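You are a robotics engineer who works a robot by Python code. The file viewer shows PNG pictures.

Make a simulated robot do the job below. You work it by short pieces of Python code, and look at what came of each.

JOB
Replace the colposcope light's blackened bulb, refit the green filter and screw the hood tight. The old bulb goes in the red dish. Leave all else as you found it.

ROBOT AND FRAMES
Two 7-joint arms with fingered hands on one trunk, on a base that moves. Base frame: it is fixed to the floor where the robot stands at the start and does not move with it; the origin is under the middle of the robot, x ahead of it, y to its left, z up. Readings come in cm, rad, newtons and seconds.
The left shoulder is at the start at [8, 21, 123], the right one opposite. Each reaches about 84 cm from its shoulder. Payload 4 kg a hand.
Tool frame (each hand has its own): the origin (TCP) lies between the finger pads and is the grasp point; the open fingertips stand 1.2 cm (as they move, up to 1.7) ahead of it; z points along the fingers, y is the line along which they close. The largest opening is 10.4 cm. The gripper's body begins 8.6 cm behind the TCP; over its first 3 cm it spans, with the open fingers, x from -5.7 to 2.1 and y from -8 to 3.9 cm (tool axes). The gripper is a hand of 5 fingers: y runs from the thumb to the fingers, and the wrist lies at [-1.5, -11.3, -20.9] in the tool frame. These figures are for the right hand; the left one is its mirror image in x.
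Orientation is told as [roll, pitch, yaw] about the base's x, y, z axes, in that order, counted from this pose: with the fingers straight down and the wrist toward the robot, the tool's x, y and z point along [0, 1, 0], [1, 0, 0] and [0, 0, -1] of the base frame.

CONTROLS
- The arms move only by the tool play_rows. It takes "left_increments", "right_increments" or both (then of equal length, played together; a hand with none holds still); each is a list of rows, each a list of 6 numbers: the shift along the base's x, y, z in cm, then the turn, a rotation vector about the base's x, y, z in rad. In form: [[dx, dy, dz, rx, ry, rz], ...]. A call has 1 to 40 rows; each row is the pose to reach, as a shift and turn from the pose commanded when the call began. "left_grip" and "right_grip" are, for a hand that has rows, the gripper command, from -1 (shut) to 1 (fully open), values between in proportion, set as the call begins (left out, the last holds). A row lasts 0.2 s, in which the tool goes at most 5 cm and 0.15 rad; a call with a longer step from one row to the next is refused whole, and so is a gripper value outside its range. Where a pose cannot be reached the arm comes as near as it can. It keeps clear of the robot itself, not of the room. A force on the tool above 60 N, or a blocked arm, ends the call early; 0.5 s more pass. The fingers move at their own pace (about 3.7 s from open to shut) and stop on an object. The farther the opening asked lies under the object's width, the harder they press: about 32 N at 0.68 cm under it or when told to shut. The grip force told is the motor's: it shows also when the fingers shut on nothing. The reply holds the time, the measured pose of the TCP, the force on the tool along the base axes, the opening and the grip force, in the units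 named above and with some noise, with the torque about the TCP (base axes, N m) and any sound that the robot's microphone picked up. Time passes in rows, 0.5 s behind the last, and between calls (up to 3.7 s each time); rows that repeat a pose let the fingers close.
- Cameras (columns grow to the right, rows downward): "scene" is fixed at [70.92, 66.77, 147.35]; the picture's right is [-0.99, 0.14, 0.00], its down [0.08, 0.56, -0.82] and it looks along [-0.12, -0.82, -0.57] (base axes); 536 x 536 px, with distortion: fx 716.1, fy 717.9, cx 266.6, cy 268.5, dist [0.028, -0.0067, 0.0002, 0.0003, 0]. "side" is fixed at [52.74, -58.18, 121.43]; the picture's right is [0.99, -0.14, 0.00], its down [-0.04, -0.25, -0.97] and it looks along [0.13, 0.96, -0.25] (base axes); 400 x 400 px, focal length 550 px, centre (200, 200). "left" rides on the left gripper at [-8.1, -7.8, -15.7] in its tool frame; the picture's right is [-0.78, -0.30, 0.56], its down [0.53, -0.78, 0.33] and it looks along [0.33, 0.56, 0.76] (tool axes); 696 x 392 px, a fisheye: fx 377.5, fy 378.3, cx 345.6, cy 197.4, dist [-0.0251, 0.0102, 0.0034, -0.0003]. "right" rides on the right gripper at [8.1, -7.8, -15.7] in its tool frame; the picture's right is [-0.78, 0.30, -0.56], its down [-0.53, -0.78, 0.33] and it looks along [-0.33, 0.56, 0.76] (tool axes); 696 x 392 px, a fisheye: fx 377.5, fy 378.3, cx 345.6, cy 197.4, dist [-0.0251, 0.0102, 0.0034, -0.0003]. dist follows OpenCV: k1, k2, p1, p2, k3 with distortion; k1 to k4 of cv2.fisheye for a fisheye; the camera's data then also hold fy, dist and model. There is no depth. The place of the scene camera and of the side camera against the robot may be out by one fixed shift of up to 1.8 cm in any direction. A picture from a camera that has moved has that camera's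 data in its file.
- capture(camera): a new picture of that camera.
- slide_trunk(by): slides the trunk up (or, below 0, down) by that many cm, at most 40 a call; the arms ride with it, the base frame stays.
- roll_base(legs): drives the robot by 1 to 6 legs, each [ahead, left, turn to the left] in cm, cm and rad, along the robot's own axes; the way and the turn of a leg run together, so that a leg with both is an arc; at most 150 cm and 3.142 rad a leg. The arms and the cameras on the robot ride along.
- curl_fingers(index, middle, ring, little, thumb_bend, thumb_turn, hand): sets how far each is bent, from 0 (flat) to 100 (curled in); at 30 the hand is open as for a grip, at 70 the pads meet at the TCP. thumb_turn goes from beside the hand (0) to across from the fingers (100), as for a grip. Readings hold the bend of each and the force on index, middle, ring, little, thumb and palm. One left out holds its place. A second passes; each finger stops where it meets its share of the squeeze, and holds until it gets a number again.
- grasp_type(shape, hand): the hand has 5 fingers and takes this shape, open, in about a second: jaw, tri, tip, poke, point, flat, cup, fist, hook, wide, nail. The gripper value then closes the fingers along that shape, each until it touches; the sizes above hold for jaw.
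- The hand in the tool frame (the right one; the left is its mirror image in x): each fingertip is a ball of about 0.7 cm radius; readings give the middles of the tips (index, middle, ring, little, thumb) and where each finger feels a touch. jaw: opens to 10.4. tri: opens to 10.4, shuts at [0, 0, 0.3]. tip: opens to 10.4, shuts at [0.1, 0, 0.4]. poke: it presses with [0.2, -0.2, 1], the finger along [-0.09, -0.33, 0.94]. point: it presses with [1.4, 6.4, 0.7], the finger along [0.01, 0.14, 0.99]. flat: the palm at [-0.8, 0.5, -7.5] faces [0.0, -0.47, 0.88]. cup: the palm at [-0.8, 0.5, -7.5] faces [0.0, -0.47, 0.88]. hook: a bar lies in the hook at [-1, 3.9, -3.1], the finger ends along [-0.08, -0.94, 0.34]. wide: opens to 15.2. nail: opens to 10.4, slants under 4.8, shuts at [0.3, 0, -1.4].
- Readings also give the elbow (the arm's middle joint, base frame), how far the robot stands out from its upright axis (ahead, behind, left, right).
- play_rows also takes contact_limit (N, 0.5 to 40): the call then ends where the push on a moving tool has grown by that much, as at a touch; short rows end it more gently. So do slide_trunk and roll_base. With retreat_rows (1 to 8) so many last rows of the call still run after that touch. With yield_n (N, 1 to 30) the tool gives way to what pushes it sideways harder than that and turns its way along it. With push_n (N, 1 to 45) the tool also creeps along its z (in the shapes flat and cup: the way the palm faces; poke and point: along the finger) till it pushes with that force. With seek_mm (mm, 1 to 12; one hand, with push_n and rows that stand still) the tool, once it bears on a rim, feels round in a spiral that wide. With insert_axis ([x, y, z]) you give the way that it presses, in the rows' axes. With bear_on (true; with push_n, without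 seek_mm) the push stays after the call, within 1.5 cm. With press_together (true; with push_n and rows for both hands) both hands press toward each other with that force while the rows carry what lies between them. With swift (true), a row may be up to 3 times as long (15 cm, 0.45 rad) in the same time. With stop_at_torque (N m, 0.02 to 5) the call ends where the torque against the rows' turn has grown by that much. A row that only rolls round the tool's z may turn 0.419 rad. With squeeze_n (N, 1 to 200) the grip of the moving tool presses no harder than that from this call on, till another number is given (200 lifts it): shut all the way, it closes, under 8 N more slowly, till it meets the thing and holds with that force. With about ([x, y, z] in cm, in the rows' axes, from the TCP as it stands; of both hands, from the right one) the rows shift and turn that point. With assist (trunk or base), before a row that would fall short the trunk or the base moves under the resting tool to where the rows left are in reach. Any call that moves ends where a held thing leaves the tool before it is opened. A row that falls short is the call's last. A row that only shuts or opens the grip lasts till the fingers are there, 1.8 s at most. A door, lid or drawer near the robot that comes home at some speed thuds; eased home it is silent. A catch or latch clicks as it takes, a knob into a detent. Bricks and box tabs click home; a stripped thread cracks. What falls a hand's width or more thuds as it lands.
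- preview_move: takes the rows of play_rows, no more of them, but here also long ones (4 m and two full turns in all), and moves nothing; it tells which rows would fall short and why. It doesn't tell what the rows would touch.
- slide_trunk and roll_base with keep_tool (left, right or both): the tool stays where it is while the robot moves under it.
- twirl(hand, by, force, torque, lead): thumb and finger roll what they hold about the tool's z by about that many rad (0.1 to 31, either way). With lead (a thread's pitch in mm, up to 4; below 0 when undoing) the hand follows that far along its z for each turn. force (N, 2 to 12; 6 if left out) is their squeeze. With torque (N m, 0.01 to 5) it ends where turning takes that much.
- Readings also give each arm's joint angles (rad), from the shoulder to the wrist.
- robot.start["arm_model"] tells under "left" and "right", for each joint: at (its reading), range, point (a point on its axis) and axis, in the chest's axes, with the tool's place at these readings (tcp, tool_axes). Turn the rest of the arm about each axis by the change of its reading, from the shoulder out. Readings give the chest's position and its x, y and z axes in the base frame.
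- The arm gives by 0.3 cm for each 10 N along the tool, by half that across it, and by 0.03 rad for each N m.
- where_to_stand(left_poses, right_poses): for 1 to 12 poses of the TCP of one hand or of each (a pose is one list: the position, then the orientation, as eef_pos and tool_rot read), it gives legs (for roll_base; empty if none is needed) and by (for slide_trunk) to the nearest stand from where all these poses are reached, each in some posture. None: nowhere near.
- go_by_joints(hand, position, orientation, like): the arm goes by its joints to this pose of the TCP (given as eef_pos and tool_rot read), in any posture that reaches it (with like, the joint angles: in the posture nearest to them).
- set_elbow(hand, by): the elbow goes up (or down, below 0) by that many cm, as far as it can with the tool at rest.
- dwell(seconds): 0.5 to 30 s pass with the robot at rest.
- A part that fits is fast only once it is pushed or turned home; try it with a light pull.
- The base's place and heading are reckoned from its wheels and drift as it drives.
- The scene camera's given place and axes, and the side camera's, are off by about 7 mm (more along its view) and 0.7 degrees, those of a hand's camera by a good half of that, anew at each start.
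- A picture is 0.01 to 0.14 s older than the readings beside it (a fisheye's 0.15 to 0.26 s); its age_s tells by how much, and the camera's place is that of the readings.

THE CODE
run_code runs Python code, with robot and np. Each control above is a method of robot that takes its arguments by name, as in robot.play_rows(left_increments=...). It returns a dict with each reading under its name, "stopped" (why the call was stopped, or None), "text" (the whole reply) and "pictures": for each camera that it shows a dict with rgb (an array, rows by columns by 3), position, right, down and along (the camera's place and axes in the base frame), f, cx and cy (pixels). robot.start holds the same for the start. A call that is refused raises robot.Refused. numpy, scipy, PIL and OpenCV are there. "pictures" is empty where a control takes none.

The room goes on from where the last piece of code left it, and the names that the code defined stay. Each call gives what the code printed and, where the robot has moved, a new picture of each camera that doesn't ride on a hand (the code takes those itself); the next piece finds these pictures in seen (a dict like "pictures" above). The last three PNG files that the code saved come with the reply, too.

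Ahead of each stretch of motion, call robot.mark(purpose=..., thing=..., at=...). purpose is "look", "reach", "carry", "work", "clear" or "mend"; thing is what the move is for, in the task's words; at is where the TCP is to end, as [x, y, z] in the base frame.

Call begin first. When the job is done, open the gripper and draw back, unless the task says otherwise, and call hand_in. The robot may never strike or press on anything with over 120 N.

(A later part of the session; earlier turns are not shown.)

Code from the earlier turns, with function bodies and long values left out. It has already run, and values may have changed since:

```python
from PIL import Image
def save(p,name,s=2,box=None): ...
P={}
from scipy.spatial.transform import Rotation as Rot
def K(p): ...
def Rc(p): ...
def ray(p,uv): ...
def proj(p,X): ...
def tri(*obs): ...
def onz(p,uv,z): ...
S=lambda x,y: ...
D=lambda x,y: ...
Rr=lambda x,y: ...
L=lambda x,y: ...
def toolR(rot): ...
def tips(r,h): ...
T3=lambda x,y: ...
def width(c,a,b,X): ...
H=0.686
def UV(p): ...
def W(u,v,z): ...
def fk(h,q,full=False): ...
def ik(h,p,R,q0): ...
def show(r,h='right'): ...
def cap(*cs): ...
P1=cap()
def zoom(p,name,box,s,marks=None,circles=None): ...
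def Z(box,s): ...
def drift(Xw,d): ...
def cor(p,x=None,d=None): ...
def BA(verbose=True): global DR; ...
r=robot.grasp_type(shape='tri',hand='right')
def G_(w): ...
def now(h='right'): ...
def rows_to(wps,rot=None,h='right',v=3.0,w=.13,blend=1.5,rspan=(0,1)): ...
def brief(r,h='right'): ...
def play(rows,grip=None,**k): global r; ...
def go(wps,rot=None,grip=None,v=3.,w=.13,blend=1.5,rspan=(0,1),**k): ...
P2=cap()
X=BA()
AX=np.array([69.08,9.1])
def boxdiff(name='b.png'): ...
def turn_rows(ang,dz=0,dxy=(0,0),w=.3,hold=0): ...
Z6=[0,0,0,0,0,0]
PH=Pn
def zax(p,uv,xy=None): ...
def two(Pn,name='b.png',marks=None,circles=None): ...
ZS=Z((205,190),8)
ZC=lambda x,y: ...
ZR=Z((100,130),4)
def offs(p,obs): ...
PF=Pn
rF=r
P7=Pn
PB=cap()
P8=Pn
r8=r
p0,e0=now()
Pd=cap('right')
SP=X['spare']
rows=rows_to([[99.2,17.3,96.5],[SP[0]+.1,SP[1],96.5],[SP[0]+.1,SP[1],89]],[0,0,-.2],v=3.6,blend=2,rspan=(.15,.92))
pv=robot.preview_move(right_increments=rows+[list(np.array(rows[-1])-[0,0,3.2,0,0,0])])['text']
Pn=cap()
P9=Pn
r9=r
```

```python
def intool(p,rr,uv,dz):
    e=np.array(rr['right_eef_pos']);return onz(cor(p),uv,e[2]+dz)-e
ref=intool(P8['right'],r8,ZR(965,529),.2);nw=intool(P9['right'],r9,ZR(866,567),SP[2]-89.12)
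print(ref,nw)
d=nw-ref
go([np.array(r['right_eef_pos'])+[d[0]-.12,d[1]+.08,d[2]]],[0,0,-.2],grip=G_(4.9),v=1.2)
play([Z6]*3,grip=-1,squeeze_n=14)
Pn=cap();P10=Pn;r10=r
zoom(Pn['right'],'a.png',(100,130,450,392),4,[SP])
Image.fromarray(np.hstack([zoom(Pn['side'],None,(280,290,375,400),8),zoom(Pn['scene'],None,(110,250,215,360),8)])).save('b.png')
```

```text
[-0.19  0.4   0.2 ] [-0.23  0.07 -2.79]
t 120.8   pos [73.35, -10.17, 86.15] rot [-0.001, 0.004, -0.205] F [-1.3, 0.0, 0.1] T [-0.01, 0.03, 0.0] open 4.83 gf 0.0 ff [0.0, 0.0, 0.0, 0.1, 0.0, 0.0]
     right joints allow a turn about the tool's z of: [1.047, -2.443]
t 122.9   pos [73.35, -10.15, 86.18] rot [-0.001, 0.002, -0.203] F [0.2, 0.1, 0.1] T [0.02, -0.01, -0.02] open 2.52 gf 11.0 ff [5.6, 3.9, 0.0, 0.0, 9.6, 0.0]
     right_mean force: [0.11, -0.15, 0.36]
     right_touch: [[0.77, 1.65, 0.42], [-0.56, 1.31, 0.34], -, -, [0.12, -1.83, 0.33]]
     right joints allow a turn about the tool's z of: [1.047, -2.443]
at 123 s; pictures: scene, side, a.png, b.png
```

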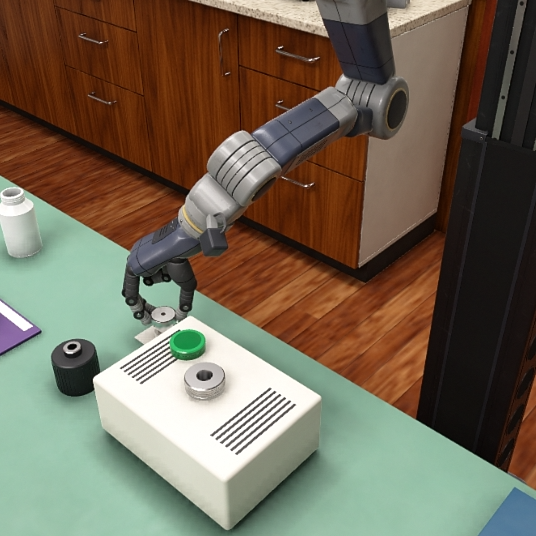

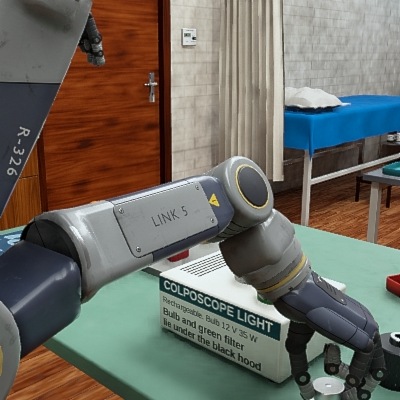

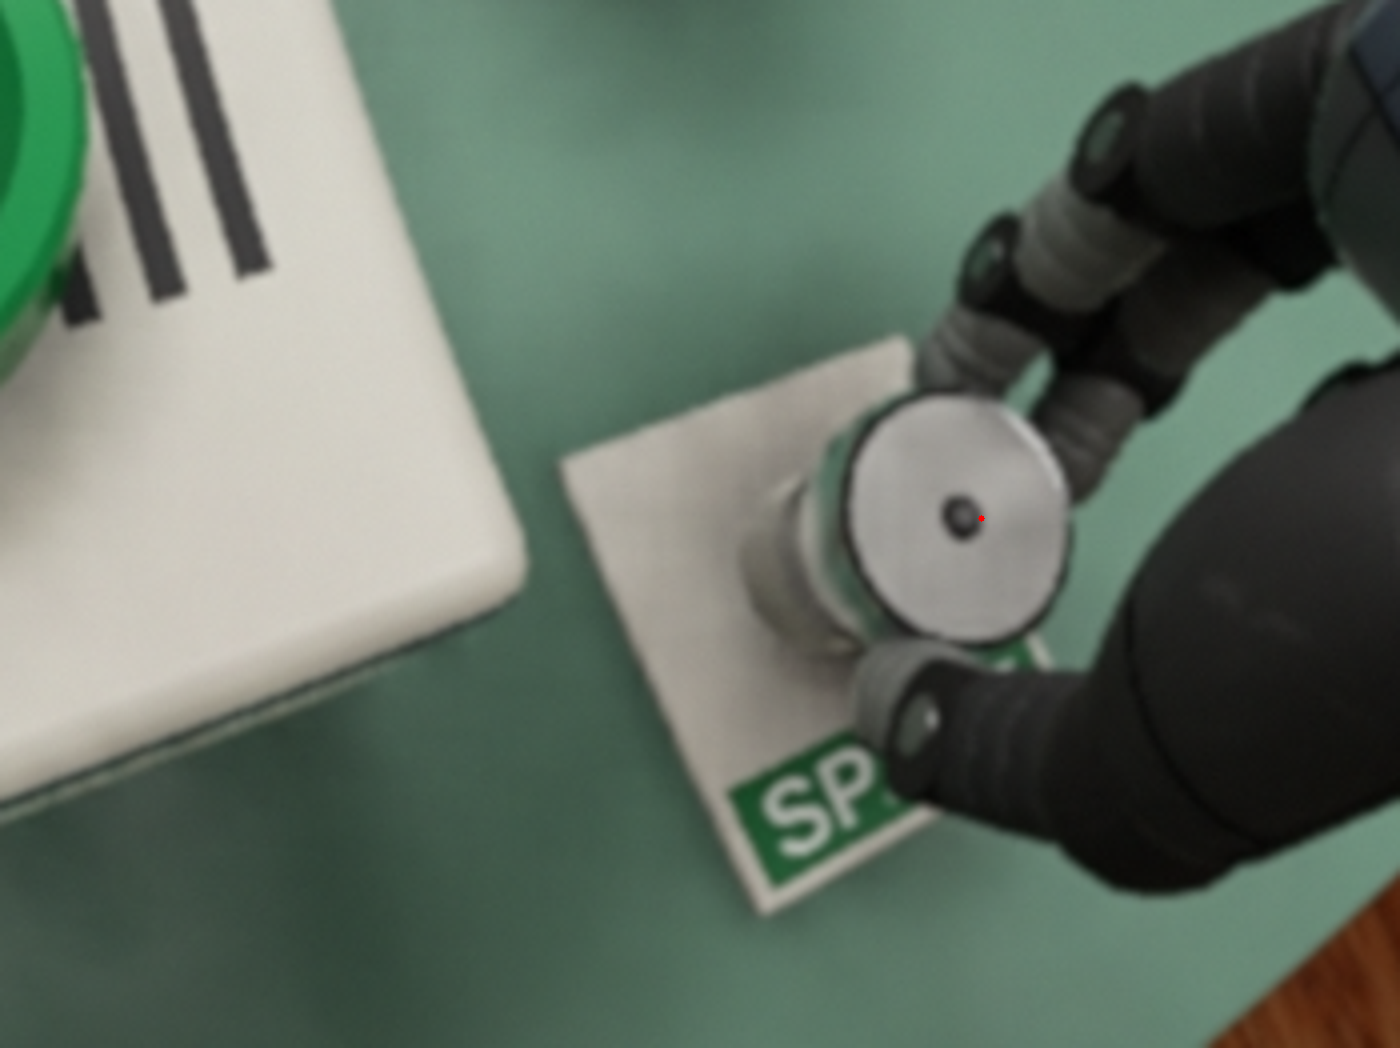

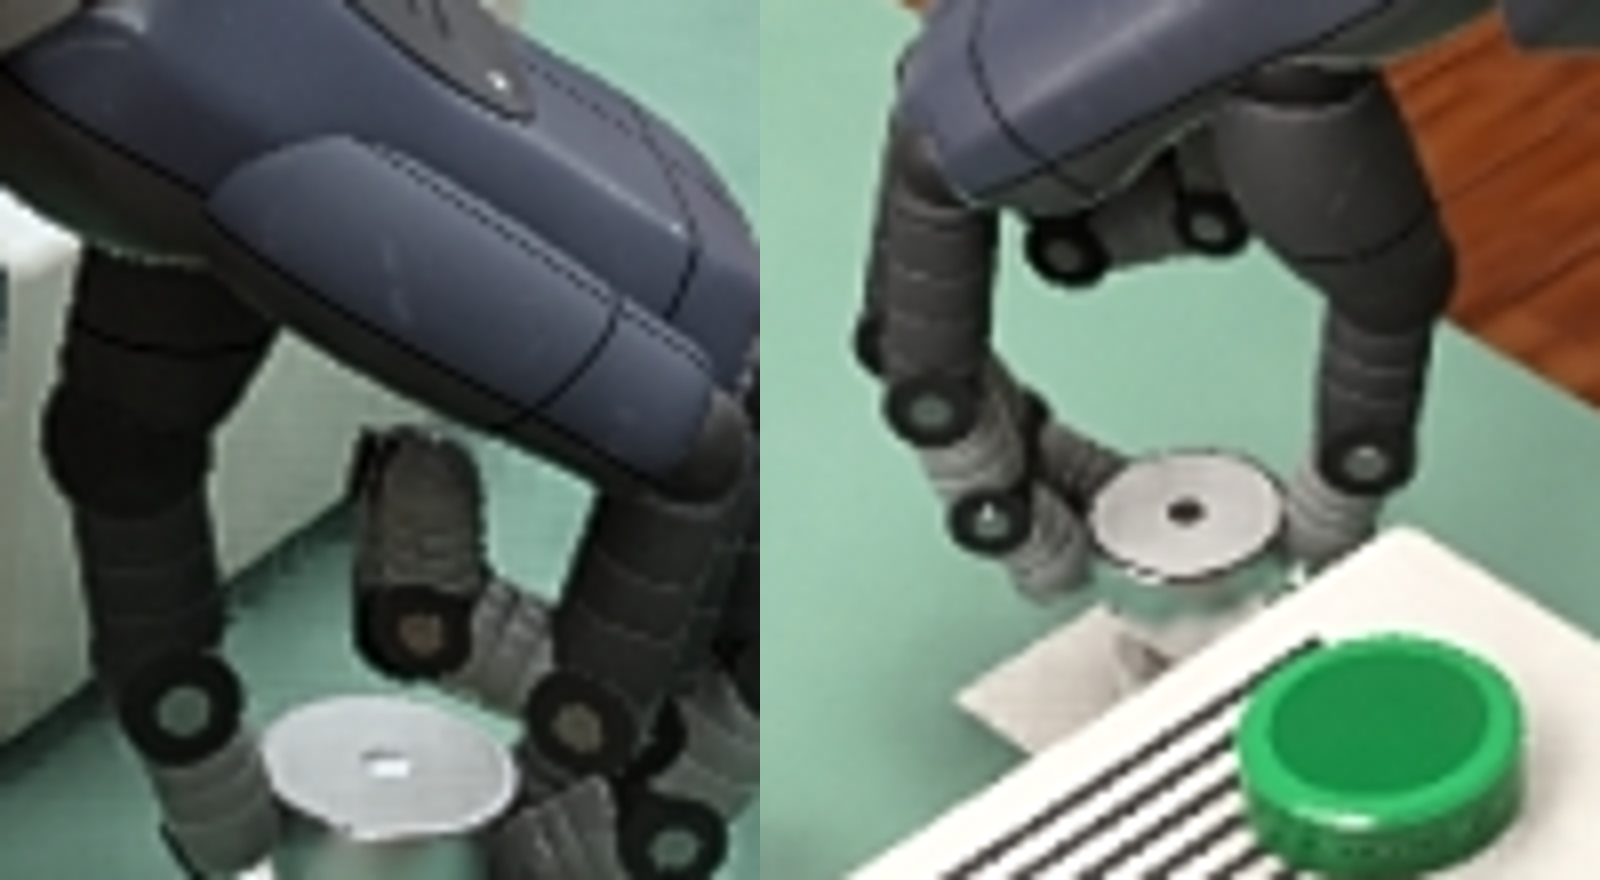

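```python
robot.mark(purpose='carry',thing='spare bulb',at=[69.1,8.95,95.05])
play([[0,0,z,0,0,0] for z in [.25,.7,1.3,2.1,3]],contact_limit=8)
Pc=cap('right');zoom(Pc['right'],'c.png',(100,130,450,392),3)
if not r['stopped']:
    go([[73.35,-10.15,98.8],[69.1,8.95,98.8],[69.1,8.95,96.9]],[0,0,-.2],v=3.,blend=1.4)
Pn=cap();P11=Pn;r11=r
zoom(Pn['right'],'a.png',(100,130,450,392),4);two(Pn,marks=[np.r_[AX,z] for z in (92.2,93.2,97.1)])
```

```text
t 124.6   pos [73.32, -10.15, 89.11] rot [-0.001, 0.002, -0.205] F [0.7, 0.2, 0.1] T [-0.02, -0.01, -0.02] open 2.47 gf 14.5 ff [7.7, 4.7, 0.0, 0.0, 12.7, 0.0]
     right_touch: [[0.83, 1.51, 0.37], [-0.65, 1.25, 0.4], -, -, [0.11, -1.83, 0.3]]
     right joints allow a turn about the tool's z of: [0.873, -2.269]
t 127.5   pos [69.19, 8.9, 96.81] rot [-0.002, -0.003, -0.197] F [-1.2, 0.2, 0.1] T [-0.01, -0.03, 0.03] open 2.47 gf 13.6 ff [7.7, 4.8, 0.1, 0.0, 12.7, 0.1]
     right_touch: [[0.77, 1.6, 0.41], [-0.59, 1.18, 0.38], -, -, [0.09, -1.75, 0.25]]
     right joints allow a turn about the tool's z of: [0.175, -4.887]
at 128 s; pictures: scene, side, c.png, a.png, b.png
```

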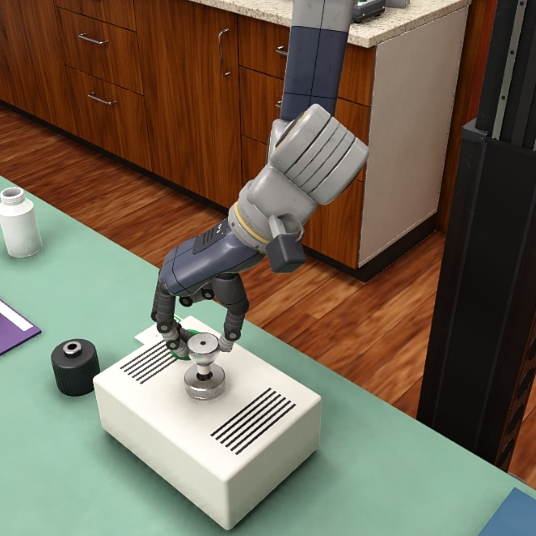

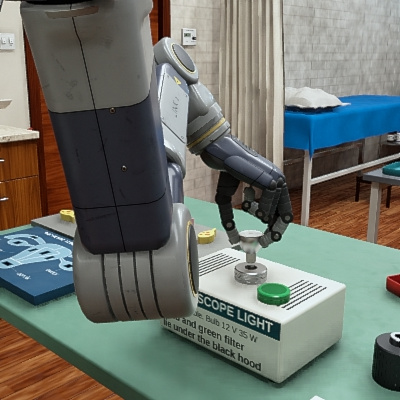

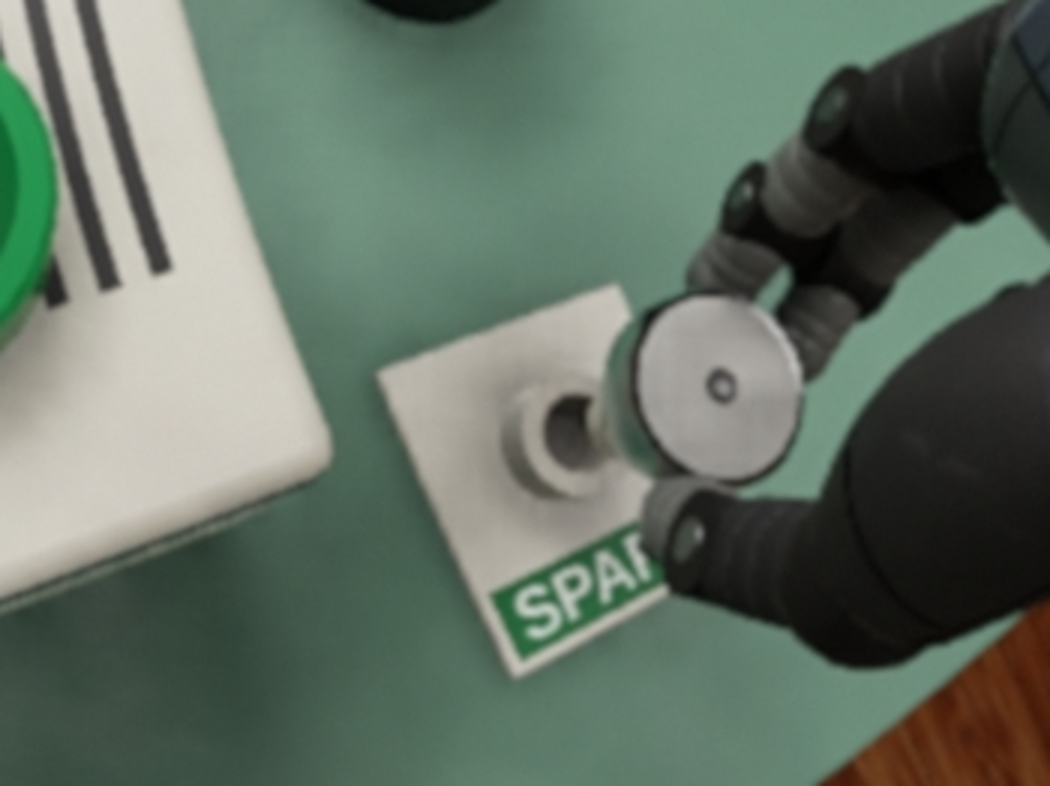

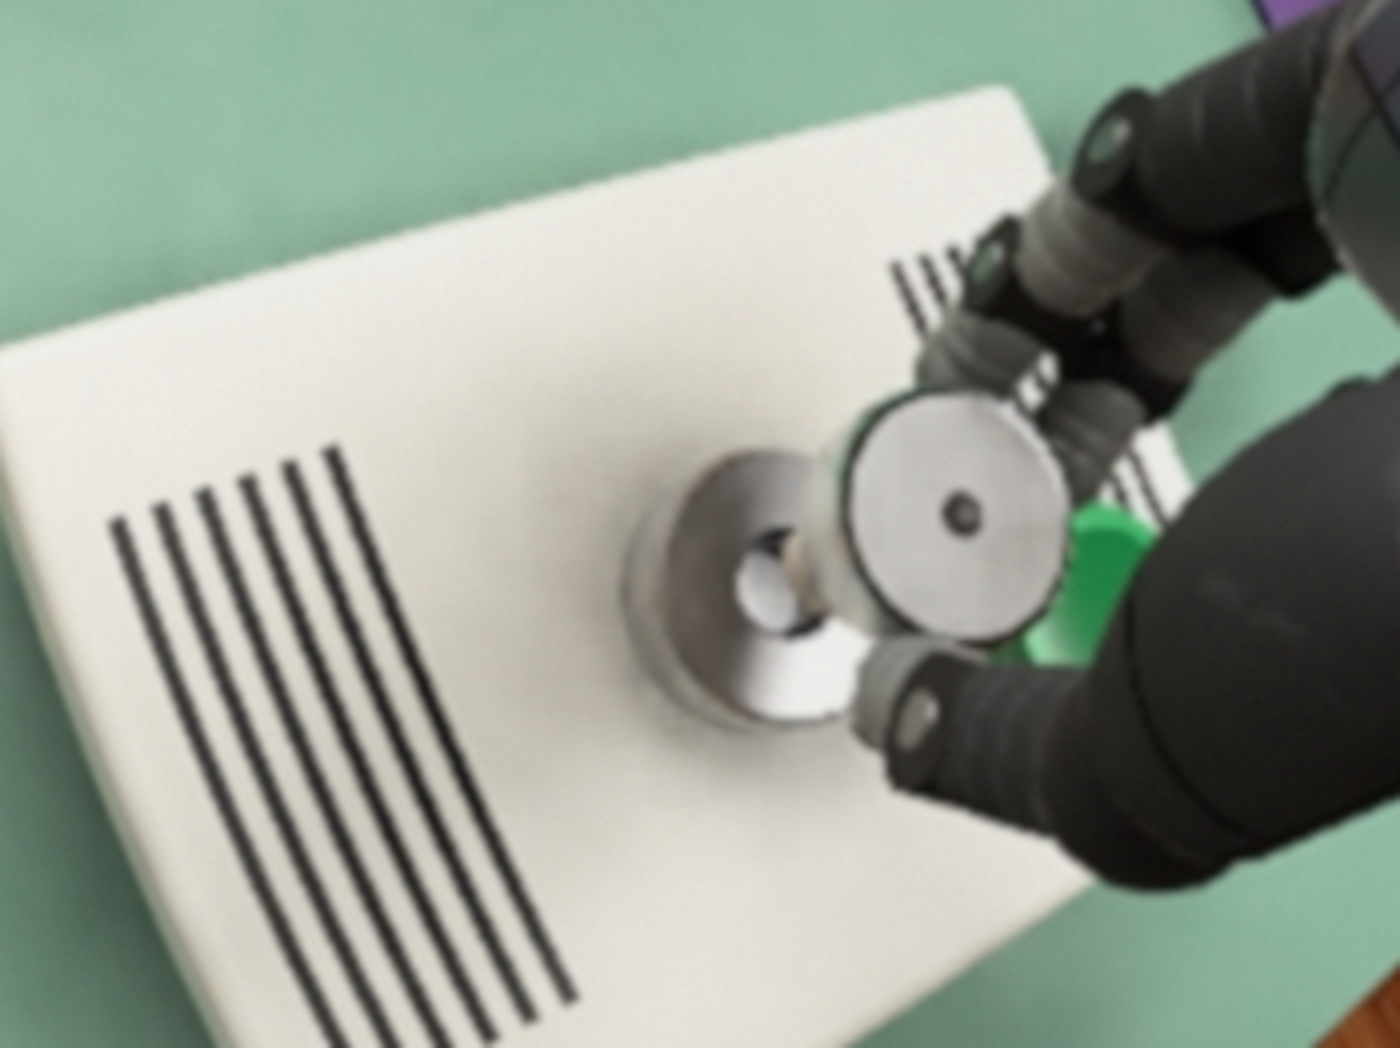

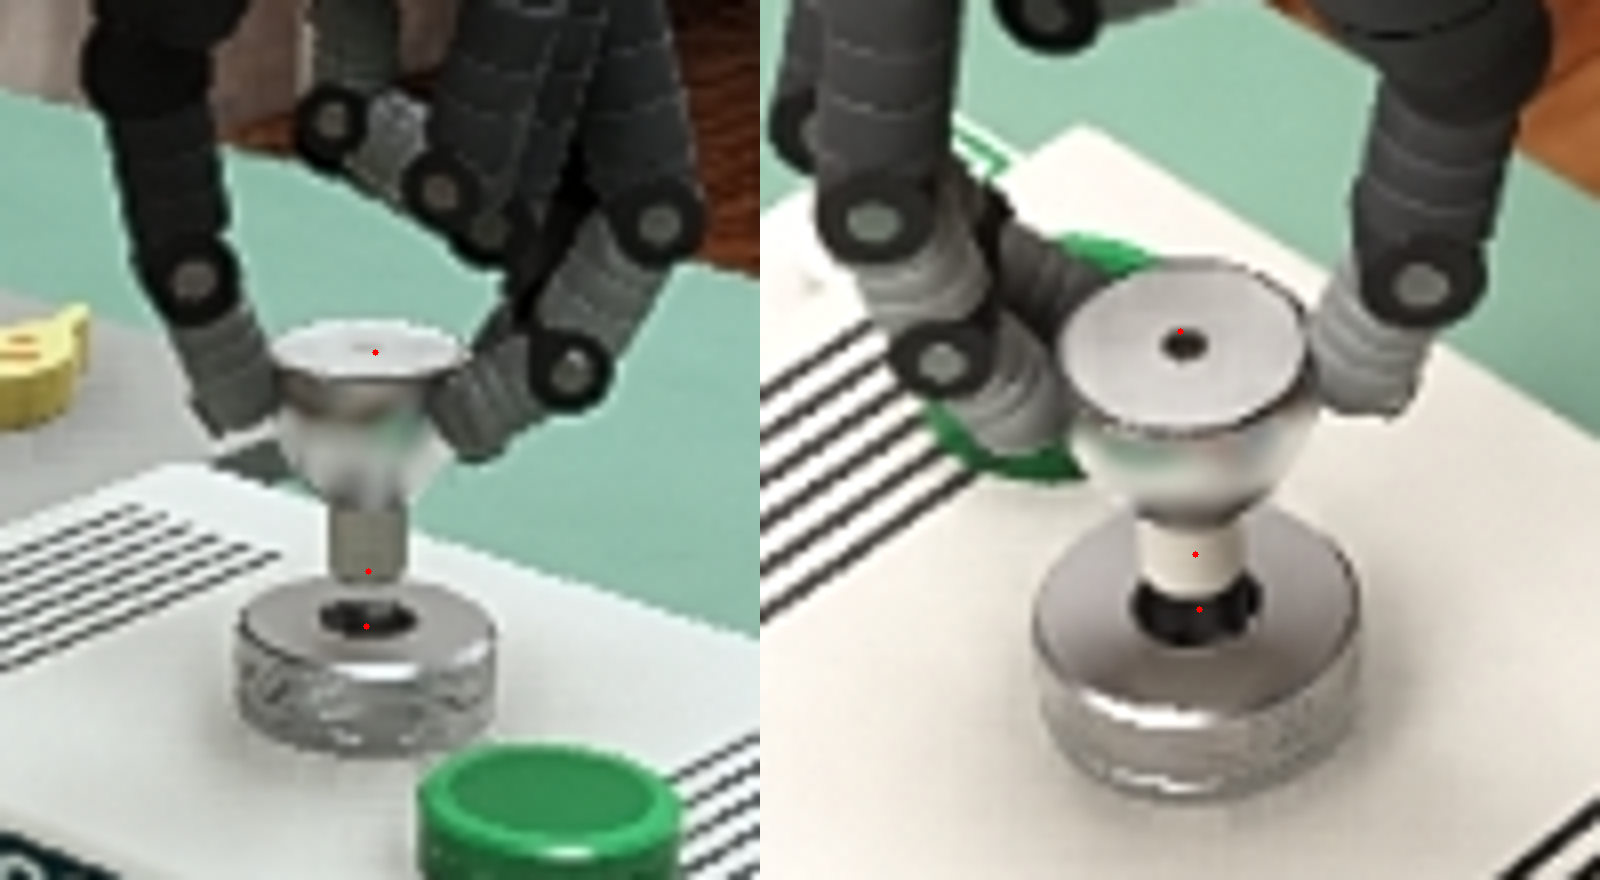

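```python
def t2(Pn,a,b): return tri((cor(Pn['side']),ZS(*a)),(cor(Pn['scene']),ZC(*b)))
print('old seated',t2(P7,(367,463),(1186,443)))
print('hole',t2(P8,(368,619),(1196,605)))
print('old lifted',t2(P8,(371,329),(1183,312)))
print('new top',t2(P11,(368,349),(1184,345)))
print('new stem end',t2(P11,(367,569),(1192,563)))
```

```text
old seated (array([69.05,  9.08, 95.15]), [0.06, 0.06])
hole (array([69.11,  9.13, 92.31]), [0.01, 0.01])
old lifted (array([69.02,  9.16, 97.48]), [0.01, 0.01])
new top (array([69.03,  9.34, 97.08]), [0.02, 0.02])
new stem end (array([69.11,  9.24, 93.18]), [0.03, 0.03])
at 128 s; pictures: none, as the robot has not moved
```

```python
robot.mark(purpose='work',thing='spare bulb',at=[69.2,8.8,94.85])
play([[0,-.14,-z,0,0,0] for z in [.25,.5,.75,1.,1.2,1.4,1.6,1.75,1.9,2.05,2.2,2.35,2.5]],contact_limit=9)
Pn=cap();P12=Pn;r12=r
zoom(Pn['right'],'a.png',(100,130,450,392),4);two(Pn,marks=[[69.05,9.08,95.15]])
```

```text
t 130.8 STOP stopped in row 13 (right hand): the force on the tool changed by as much as was asked; the commanded pose now lies on the row's line, as far along as the tool got pos [69.16, 8.86, 95.05] rot [0.005, -0.005, -0.197] F [0.5, -0.8, 2.6] T [0.04, 0.02, 0.01] open 2.49 gf 14.0 ff [8.2, 5.1, 0.0, 0.0, 13.4, 0.1]
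     right_touch: [[0.84, 1.61, 0.42], [-0.52, 1.19, 0.38], -, -, [-0.02, -1.81, 0.33]]
     right joints allow a turn about the tool's z of: [0.349, -4.887]
     stopped in row 13 (right hand): the force on the tool changed by as much as was asked; the commanded pose now lies on the row's line, as far along as the tool got
at 131 s; pictures: scene, side, a.png, b.png
```

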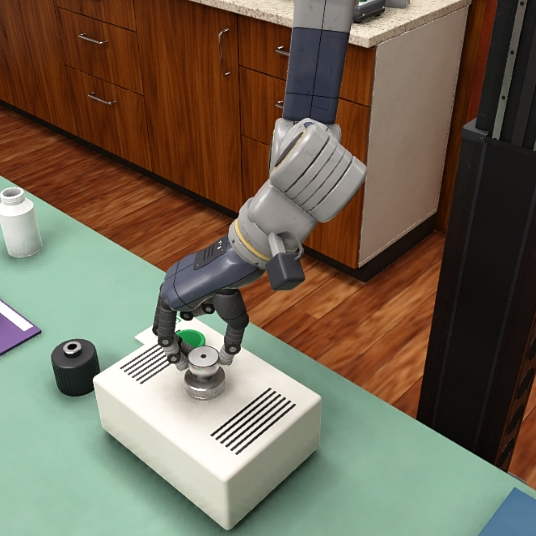

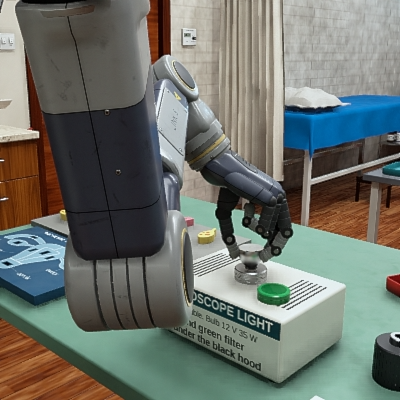

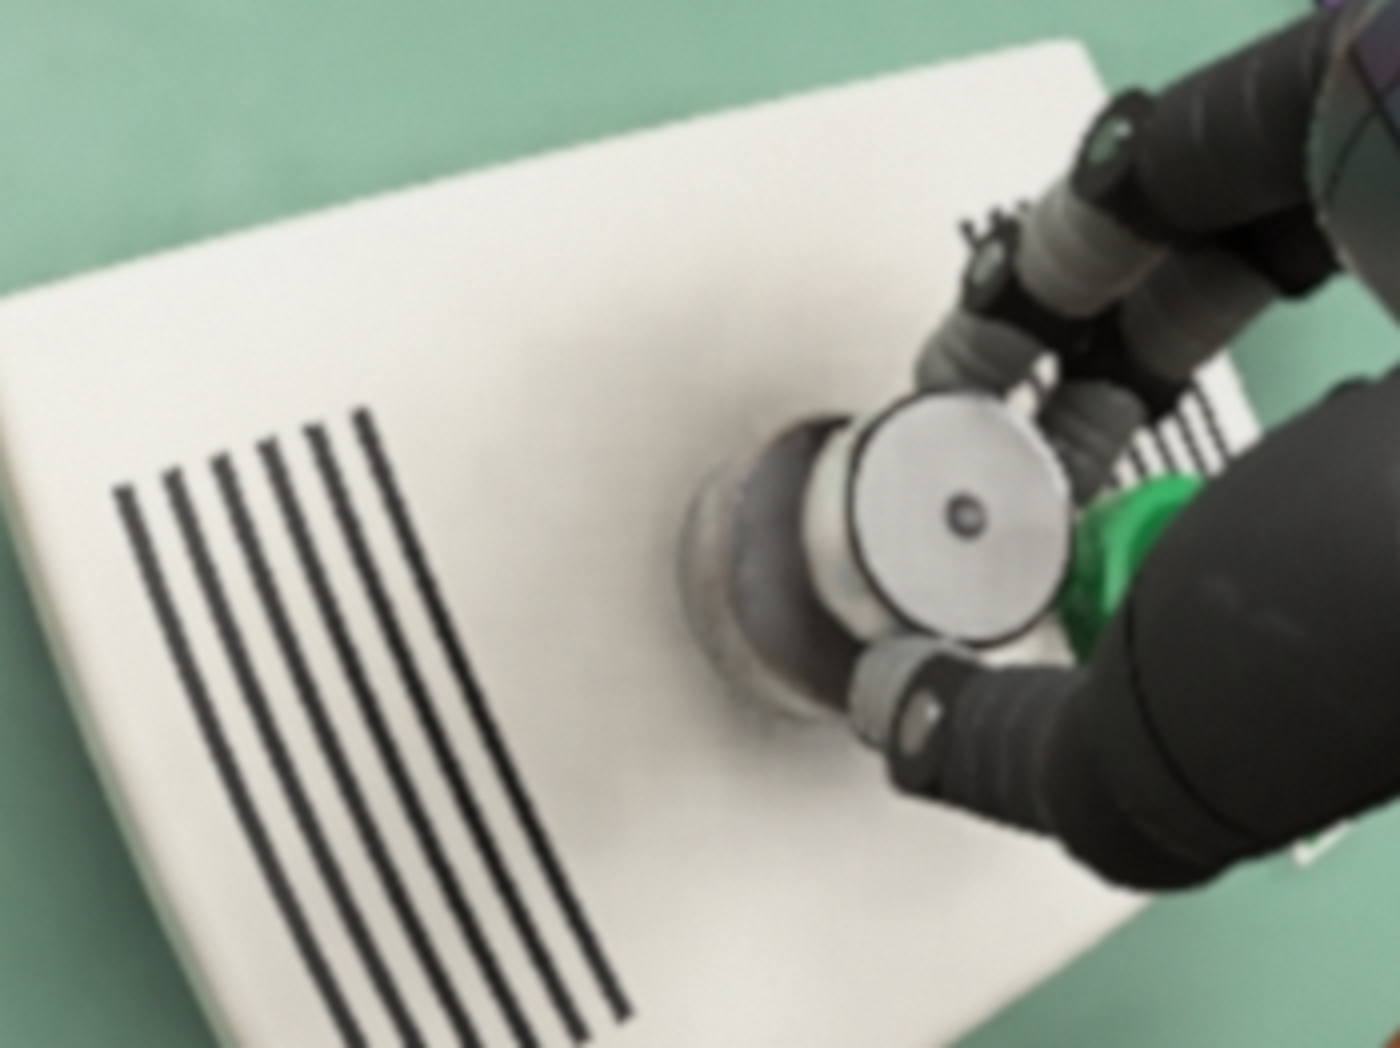

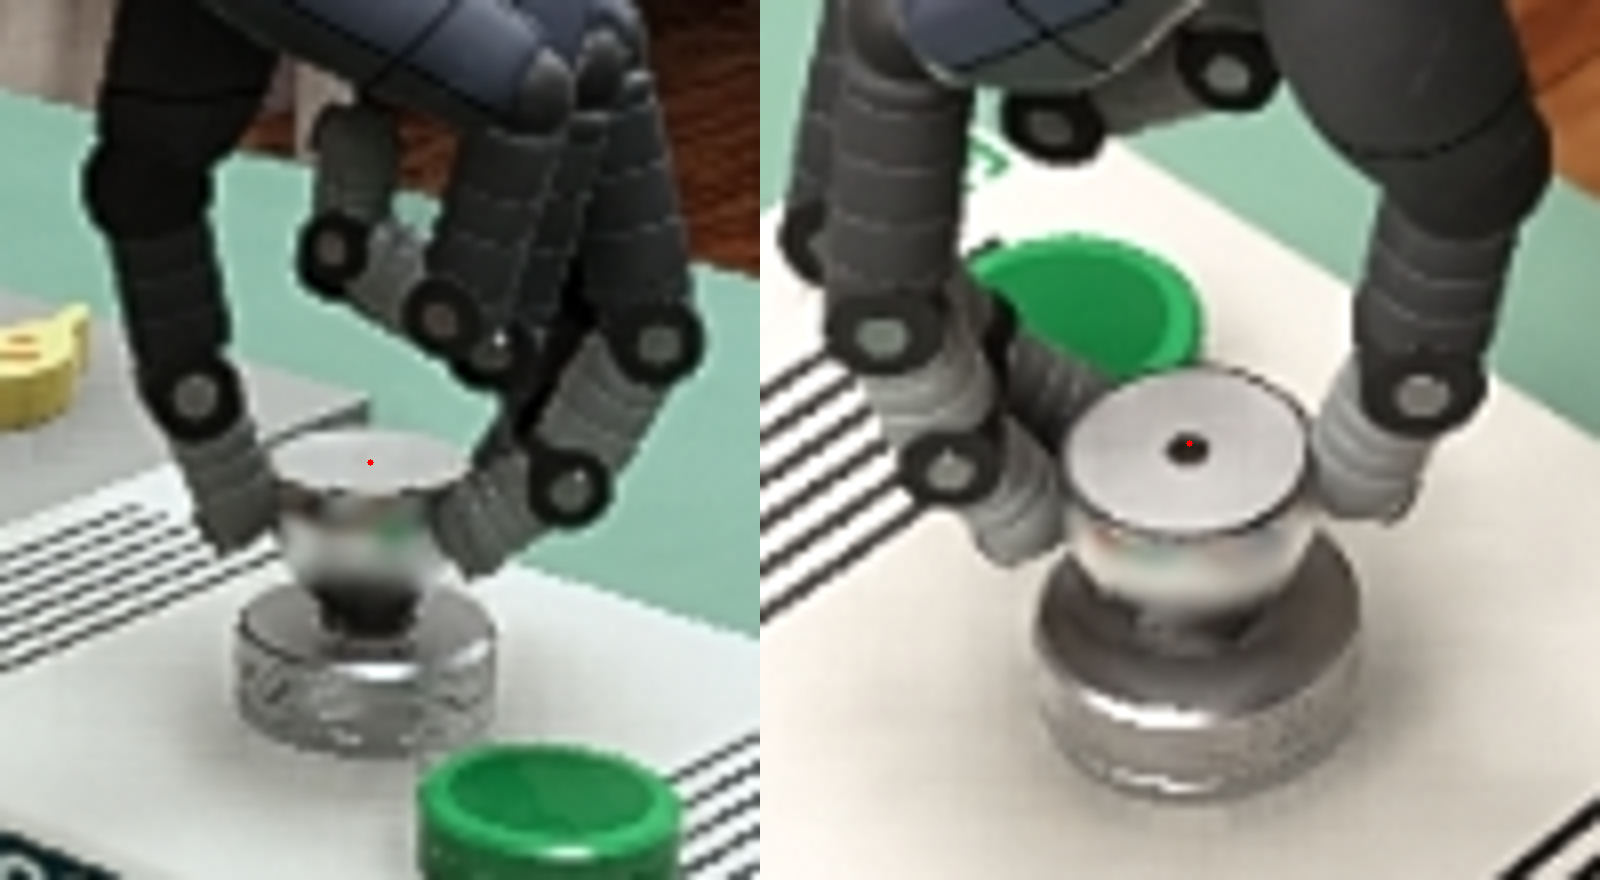

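```python
Image.fromarray(np.vstack([np.hstack([zoom(p['scene'],None,(180,338,228,390),10,[[69.05,9.08,95.15]],[([69.05,9.08,95.1],1.75)]) for p in (P7,PB,P12)]),np.hstack([zoom(p['side'],None,(227,236,275,280),10,[[69.05,9.08,95.15]],[([69.05,9.08,95.1],1.75)]) for p in (P7,PB,P12)])])).save('a.png')
print(r8['text'][-600:]);print(r12['text'][-900:])
```

```text
[-0.9, 1.65, 0.35], [-2.55, -0.47, -6.52], [-3.83, -0.62, -7.05], [0.0, -2.43, 0.32]]
right_touch: [[0.81, 1.49, 0.33], [-0.55, 1.12, 0.37], -, -, [-0.02, -1.92, 0.31]]
right_joint angles: [-0.443, 0.328, -0.209, 1.679, -0.618, -1.902, 1.299]
right_elbow: [52.46, -16.35, 103.97]
right joints allow a turn about the tool's z of: [2.269, -4.887]
trunk travel left (down, up): [-70.6, 13.4]
robot x, y, heading: [28.87, -12.39, 0.698]
stands out: [57.4, 27.0, 42.6, 29.5]
chest position: [29.37, -11.92, 133.02]
chest axes: [[0.7698, 0.6382, -0.0023], [-0.6382, 0.7698, -0.0009], [0.0012, 0.0022, 1.0]]
bend: [59.0, 63.0, 100.0, 100.0, 59.0, 100.0]
right_finger forces: [8.2, 5.1, 0.0, 0.0, 13.4, 0.1]
right_fingertips: [[0.86, 2.08, 0.43], [-0.93, 1.56, 0.47], [-2.52, -0.48, -6.51], [-3.6, -0.61, -7.04], [-0.04, -2.28, 0.29]]
right_touch: [[0.84, 1.61, 0.42], [-0.52, 1.19, 0.38], -, -, [-0.02, -1.81, 0.33]]
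right_joint angles: [-0.328, 0.295, -0.353, 1.642, -0.576, -1.85, 1.374]
right_elbow: [53.01, -17.77, 103.88]
right joints allow a turn about the tool's z of: [0.349, -4.887]
trunk travel left (down, up): [-70.6, 13.4]
robot x, y, heading: [28.87, -12.39, 0.698]
stands out: [57.4, 27.0, 42.6, 29.1]
chest position: [29.24, -11.93, 133.03]
chest axes: [[0.7698, 0.6382, -0.0019], [-0.6382, 0.7698, -0.001], [0.0008, 0.002, 1.0]]
stopped in row 13 (right hand): the force on the tool changed by as much as was asked; the commanded pose now lies on the row's line, as far along as the tool got
at 131 s; pictures: a.png
```

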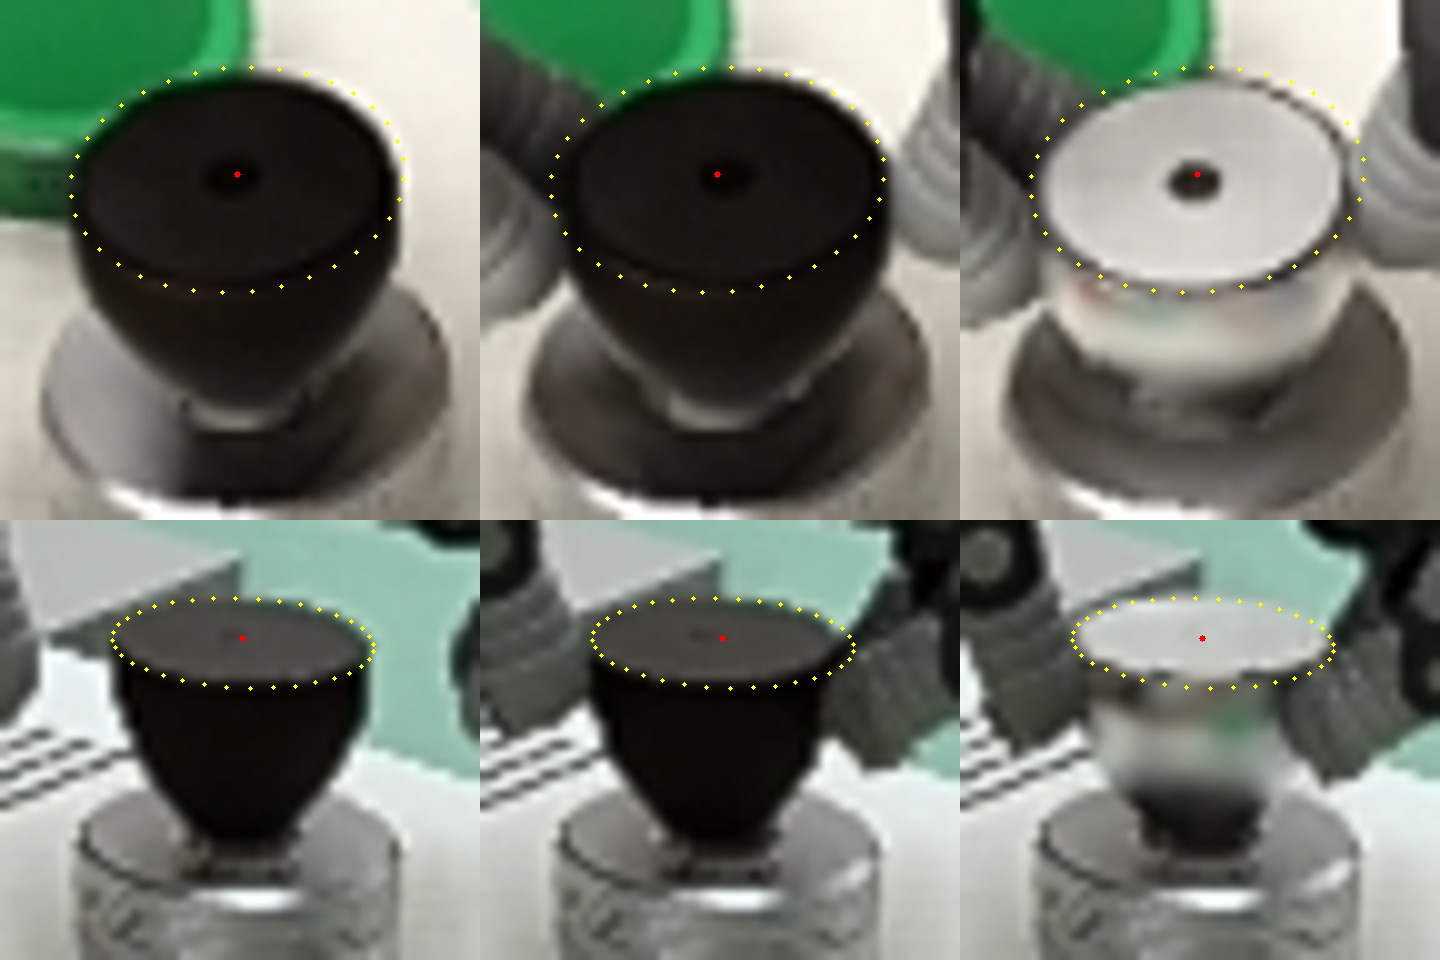

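```python
fp,_=t2(P12,(549,792),(1060,322));print(fp,_)
fa,_=t2(PF,(365,431),(1194,405));off=np.array(rF['right_eef_pos'])-fa;print(fa,off)
tg=fp+off
robot.mark(purpose='clear',thing='spare bulb',at=[69.15,8.85,97.8])
play([[0,-.05,0,0,0,0]]*3,grip=G_(5.2))
robot.mark(purpose='reach',thing='green filter',at=[tg[0],tg[1],92.0])
go([[69.15,8.85,98],[tg[0],tg[1],98],[tg[0],tg[1],92.7]],[0,0,-.2],v=2.2,blend=.9)
Pn=cap();P13=Pn;r13=r
zoom(Pn['right'],'a.png',(100,130,450,392),4)
def two2(Pn): Image.fromarray(np.hstack([zoom(Pn['side'],None,(220,215,315,325),8),zoom(Pn['scene'],None,(135,300,240,410),8)])).save('b.png')
two2(Pn)
```

```text
[70.51  2.65 91.96] [0.02, 0.02]
[68.94  9.01 95.74] [ 0.33  0.05 -0.5 ]
t 132.5   pos [69.06, 8.77, 94.78] rot [0.003, -0.005, -0.197] F [0.0, 0.2, 0.1] T [0.0, -0.03, -0.01] open 5.17 gf 0.1 ff [0.0, 0.0, 0.0, 0.0, 0.0, 0.0]
     right_mean force: [-0.06, -0.13, 0.09]
     right joints allow a turn about the tool's z of: [0.349, -4.887]
t 134.8   pos [71.06, 2.82, 92.74] rot [0.002, 0.006, -0.198] F [-0.9, 0.8, 0.5] T [0.02, 0.03, -0.02] open 5.17 gf 0.1 ff [0.0, 0.0, 0.1, 0.0, 0.1, 0.0]
     right joints allow a turn about the tool's z of: [0.524, -4.887]
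at 135 s; pictures: scene, side, a.png, b.png
```

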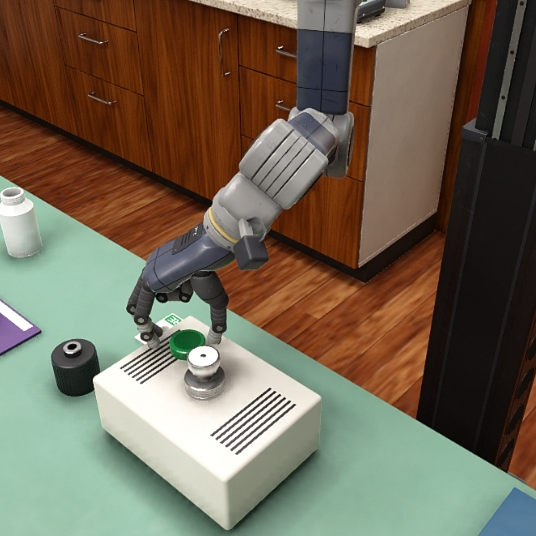

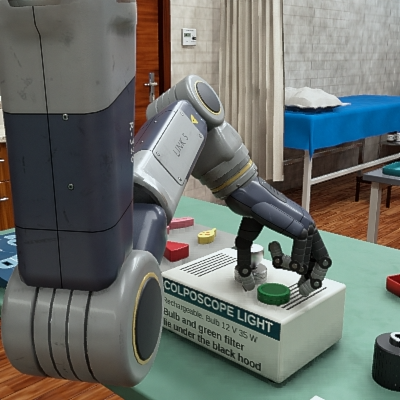

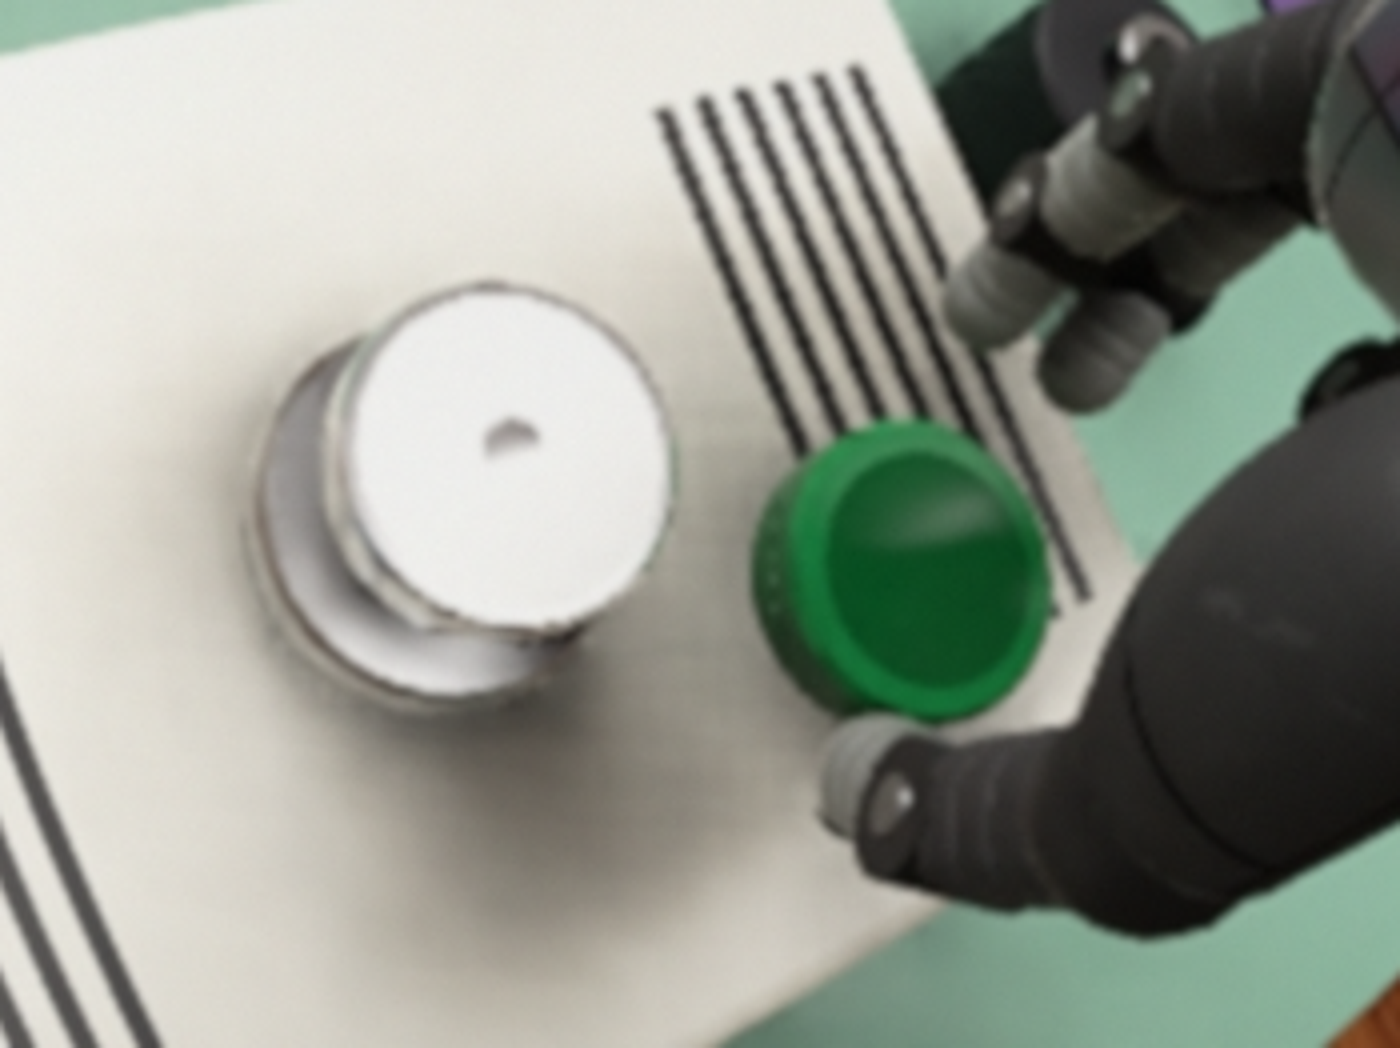

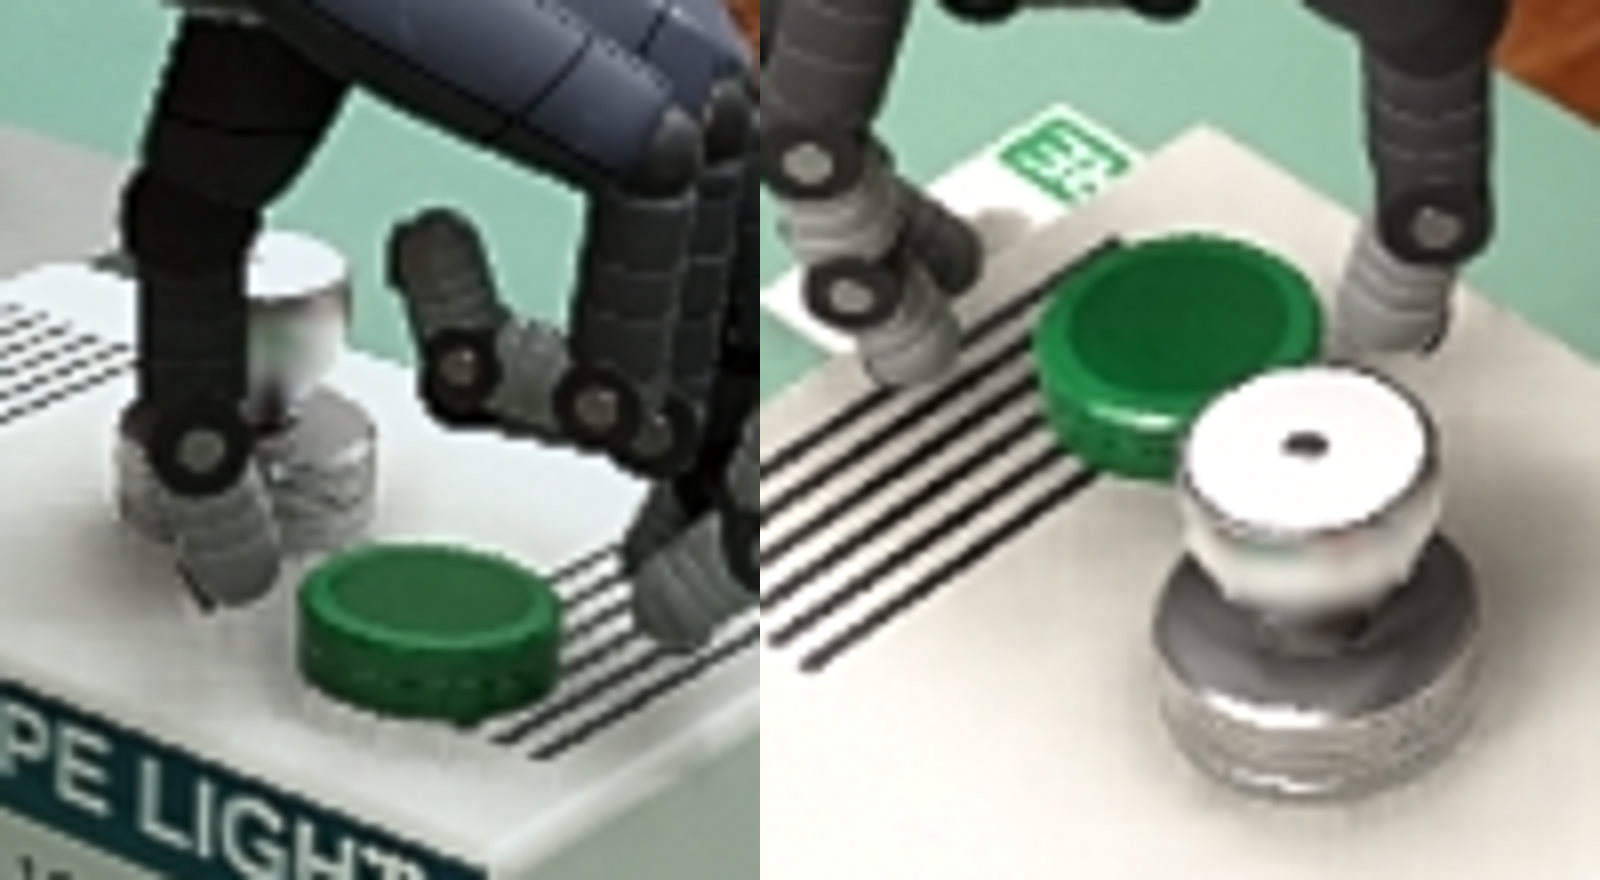

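```python
play([[-.2,-.05,-.15,0,0,0]]+[[-.35,-.1,-z,0,0,0] for z in np.arange(.35,1.4,.17)],contact_limit=2)
play([Z6]*4,grip=-1,squeeze_n=7)
Pn=cap();P14=Pn;r14=r
zoom(Pn['right'],'a.png',(100,130,450,392),4);two2(Pn)
```

```text
t 136.6 STOP stopped in row 6 (right hand): the force on the tool changed by as much as was asked; the commanded pose now lies on the row's line, as far along as the tool got pos [70.7, 2.83, 92.01] rot [0.002, 0.004, -0.198] F [-0.1, -0.6, 1.6] T [-0.04, -0.03, 0.0] open 5.22 gf 0.1 ff [0.0, 1.1, 0.0, 0.1, 0.1, 0.0]
     right_touch: [-, [-1.31, 3.2, 1.21], -, -, -]
     right joints allow a turn about the tool's z of: [0.524, -4.887]
     stopped in row 6 (right hand): the force on the tool changed by as much as was asked; the commanded pose now lies on the row's line, as far along as the tool got
t 138.7   pos [70.59, 2.68, 92.1] rot [0.002, 0.006, -0.196] F [0.2, 0.4, -0.3] T [0.02, 0.0, -0.01] open 3.32 gf 7.1 ff [3.8, 2.7, 0.0, 0.0, 6.4, 0.0]
     right_mean force: [0.0, 0.1, 0.3]
     right_touch: [[0.76, 1.8, 0.4], [-0.71, 1.82, 0.41], -, -, [0.1, -2.07, 0.33]]
     right joints allow a turn about the tool's z of: [0.524, -4.887]
at 139 s; pictures: scene, side, a.png, b.png
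```

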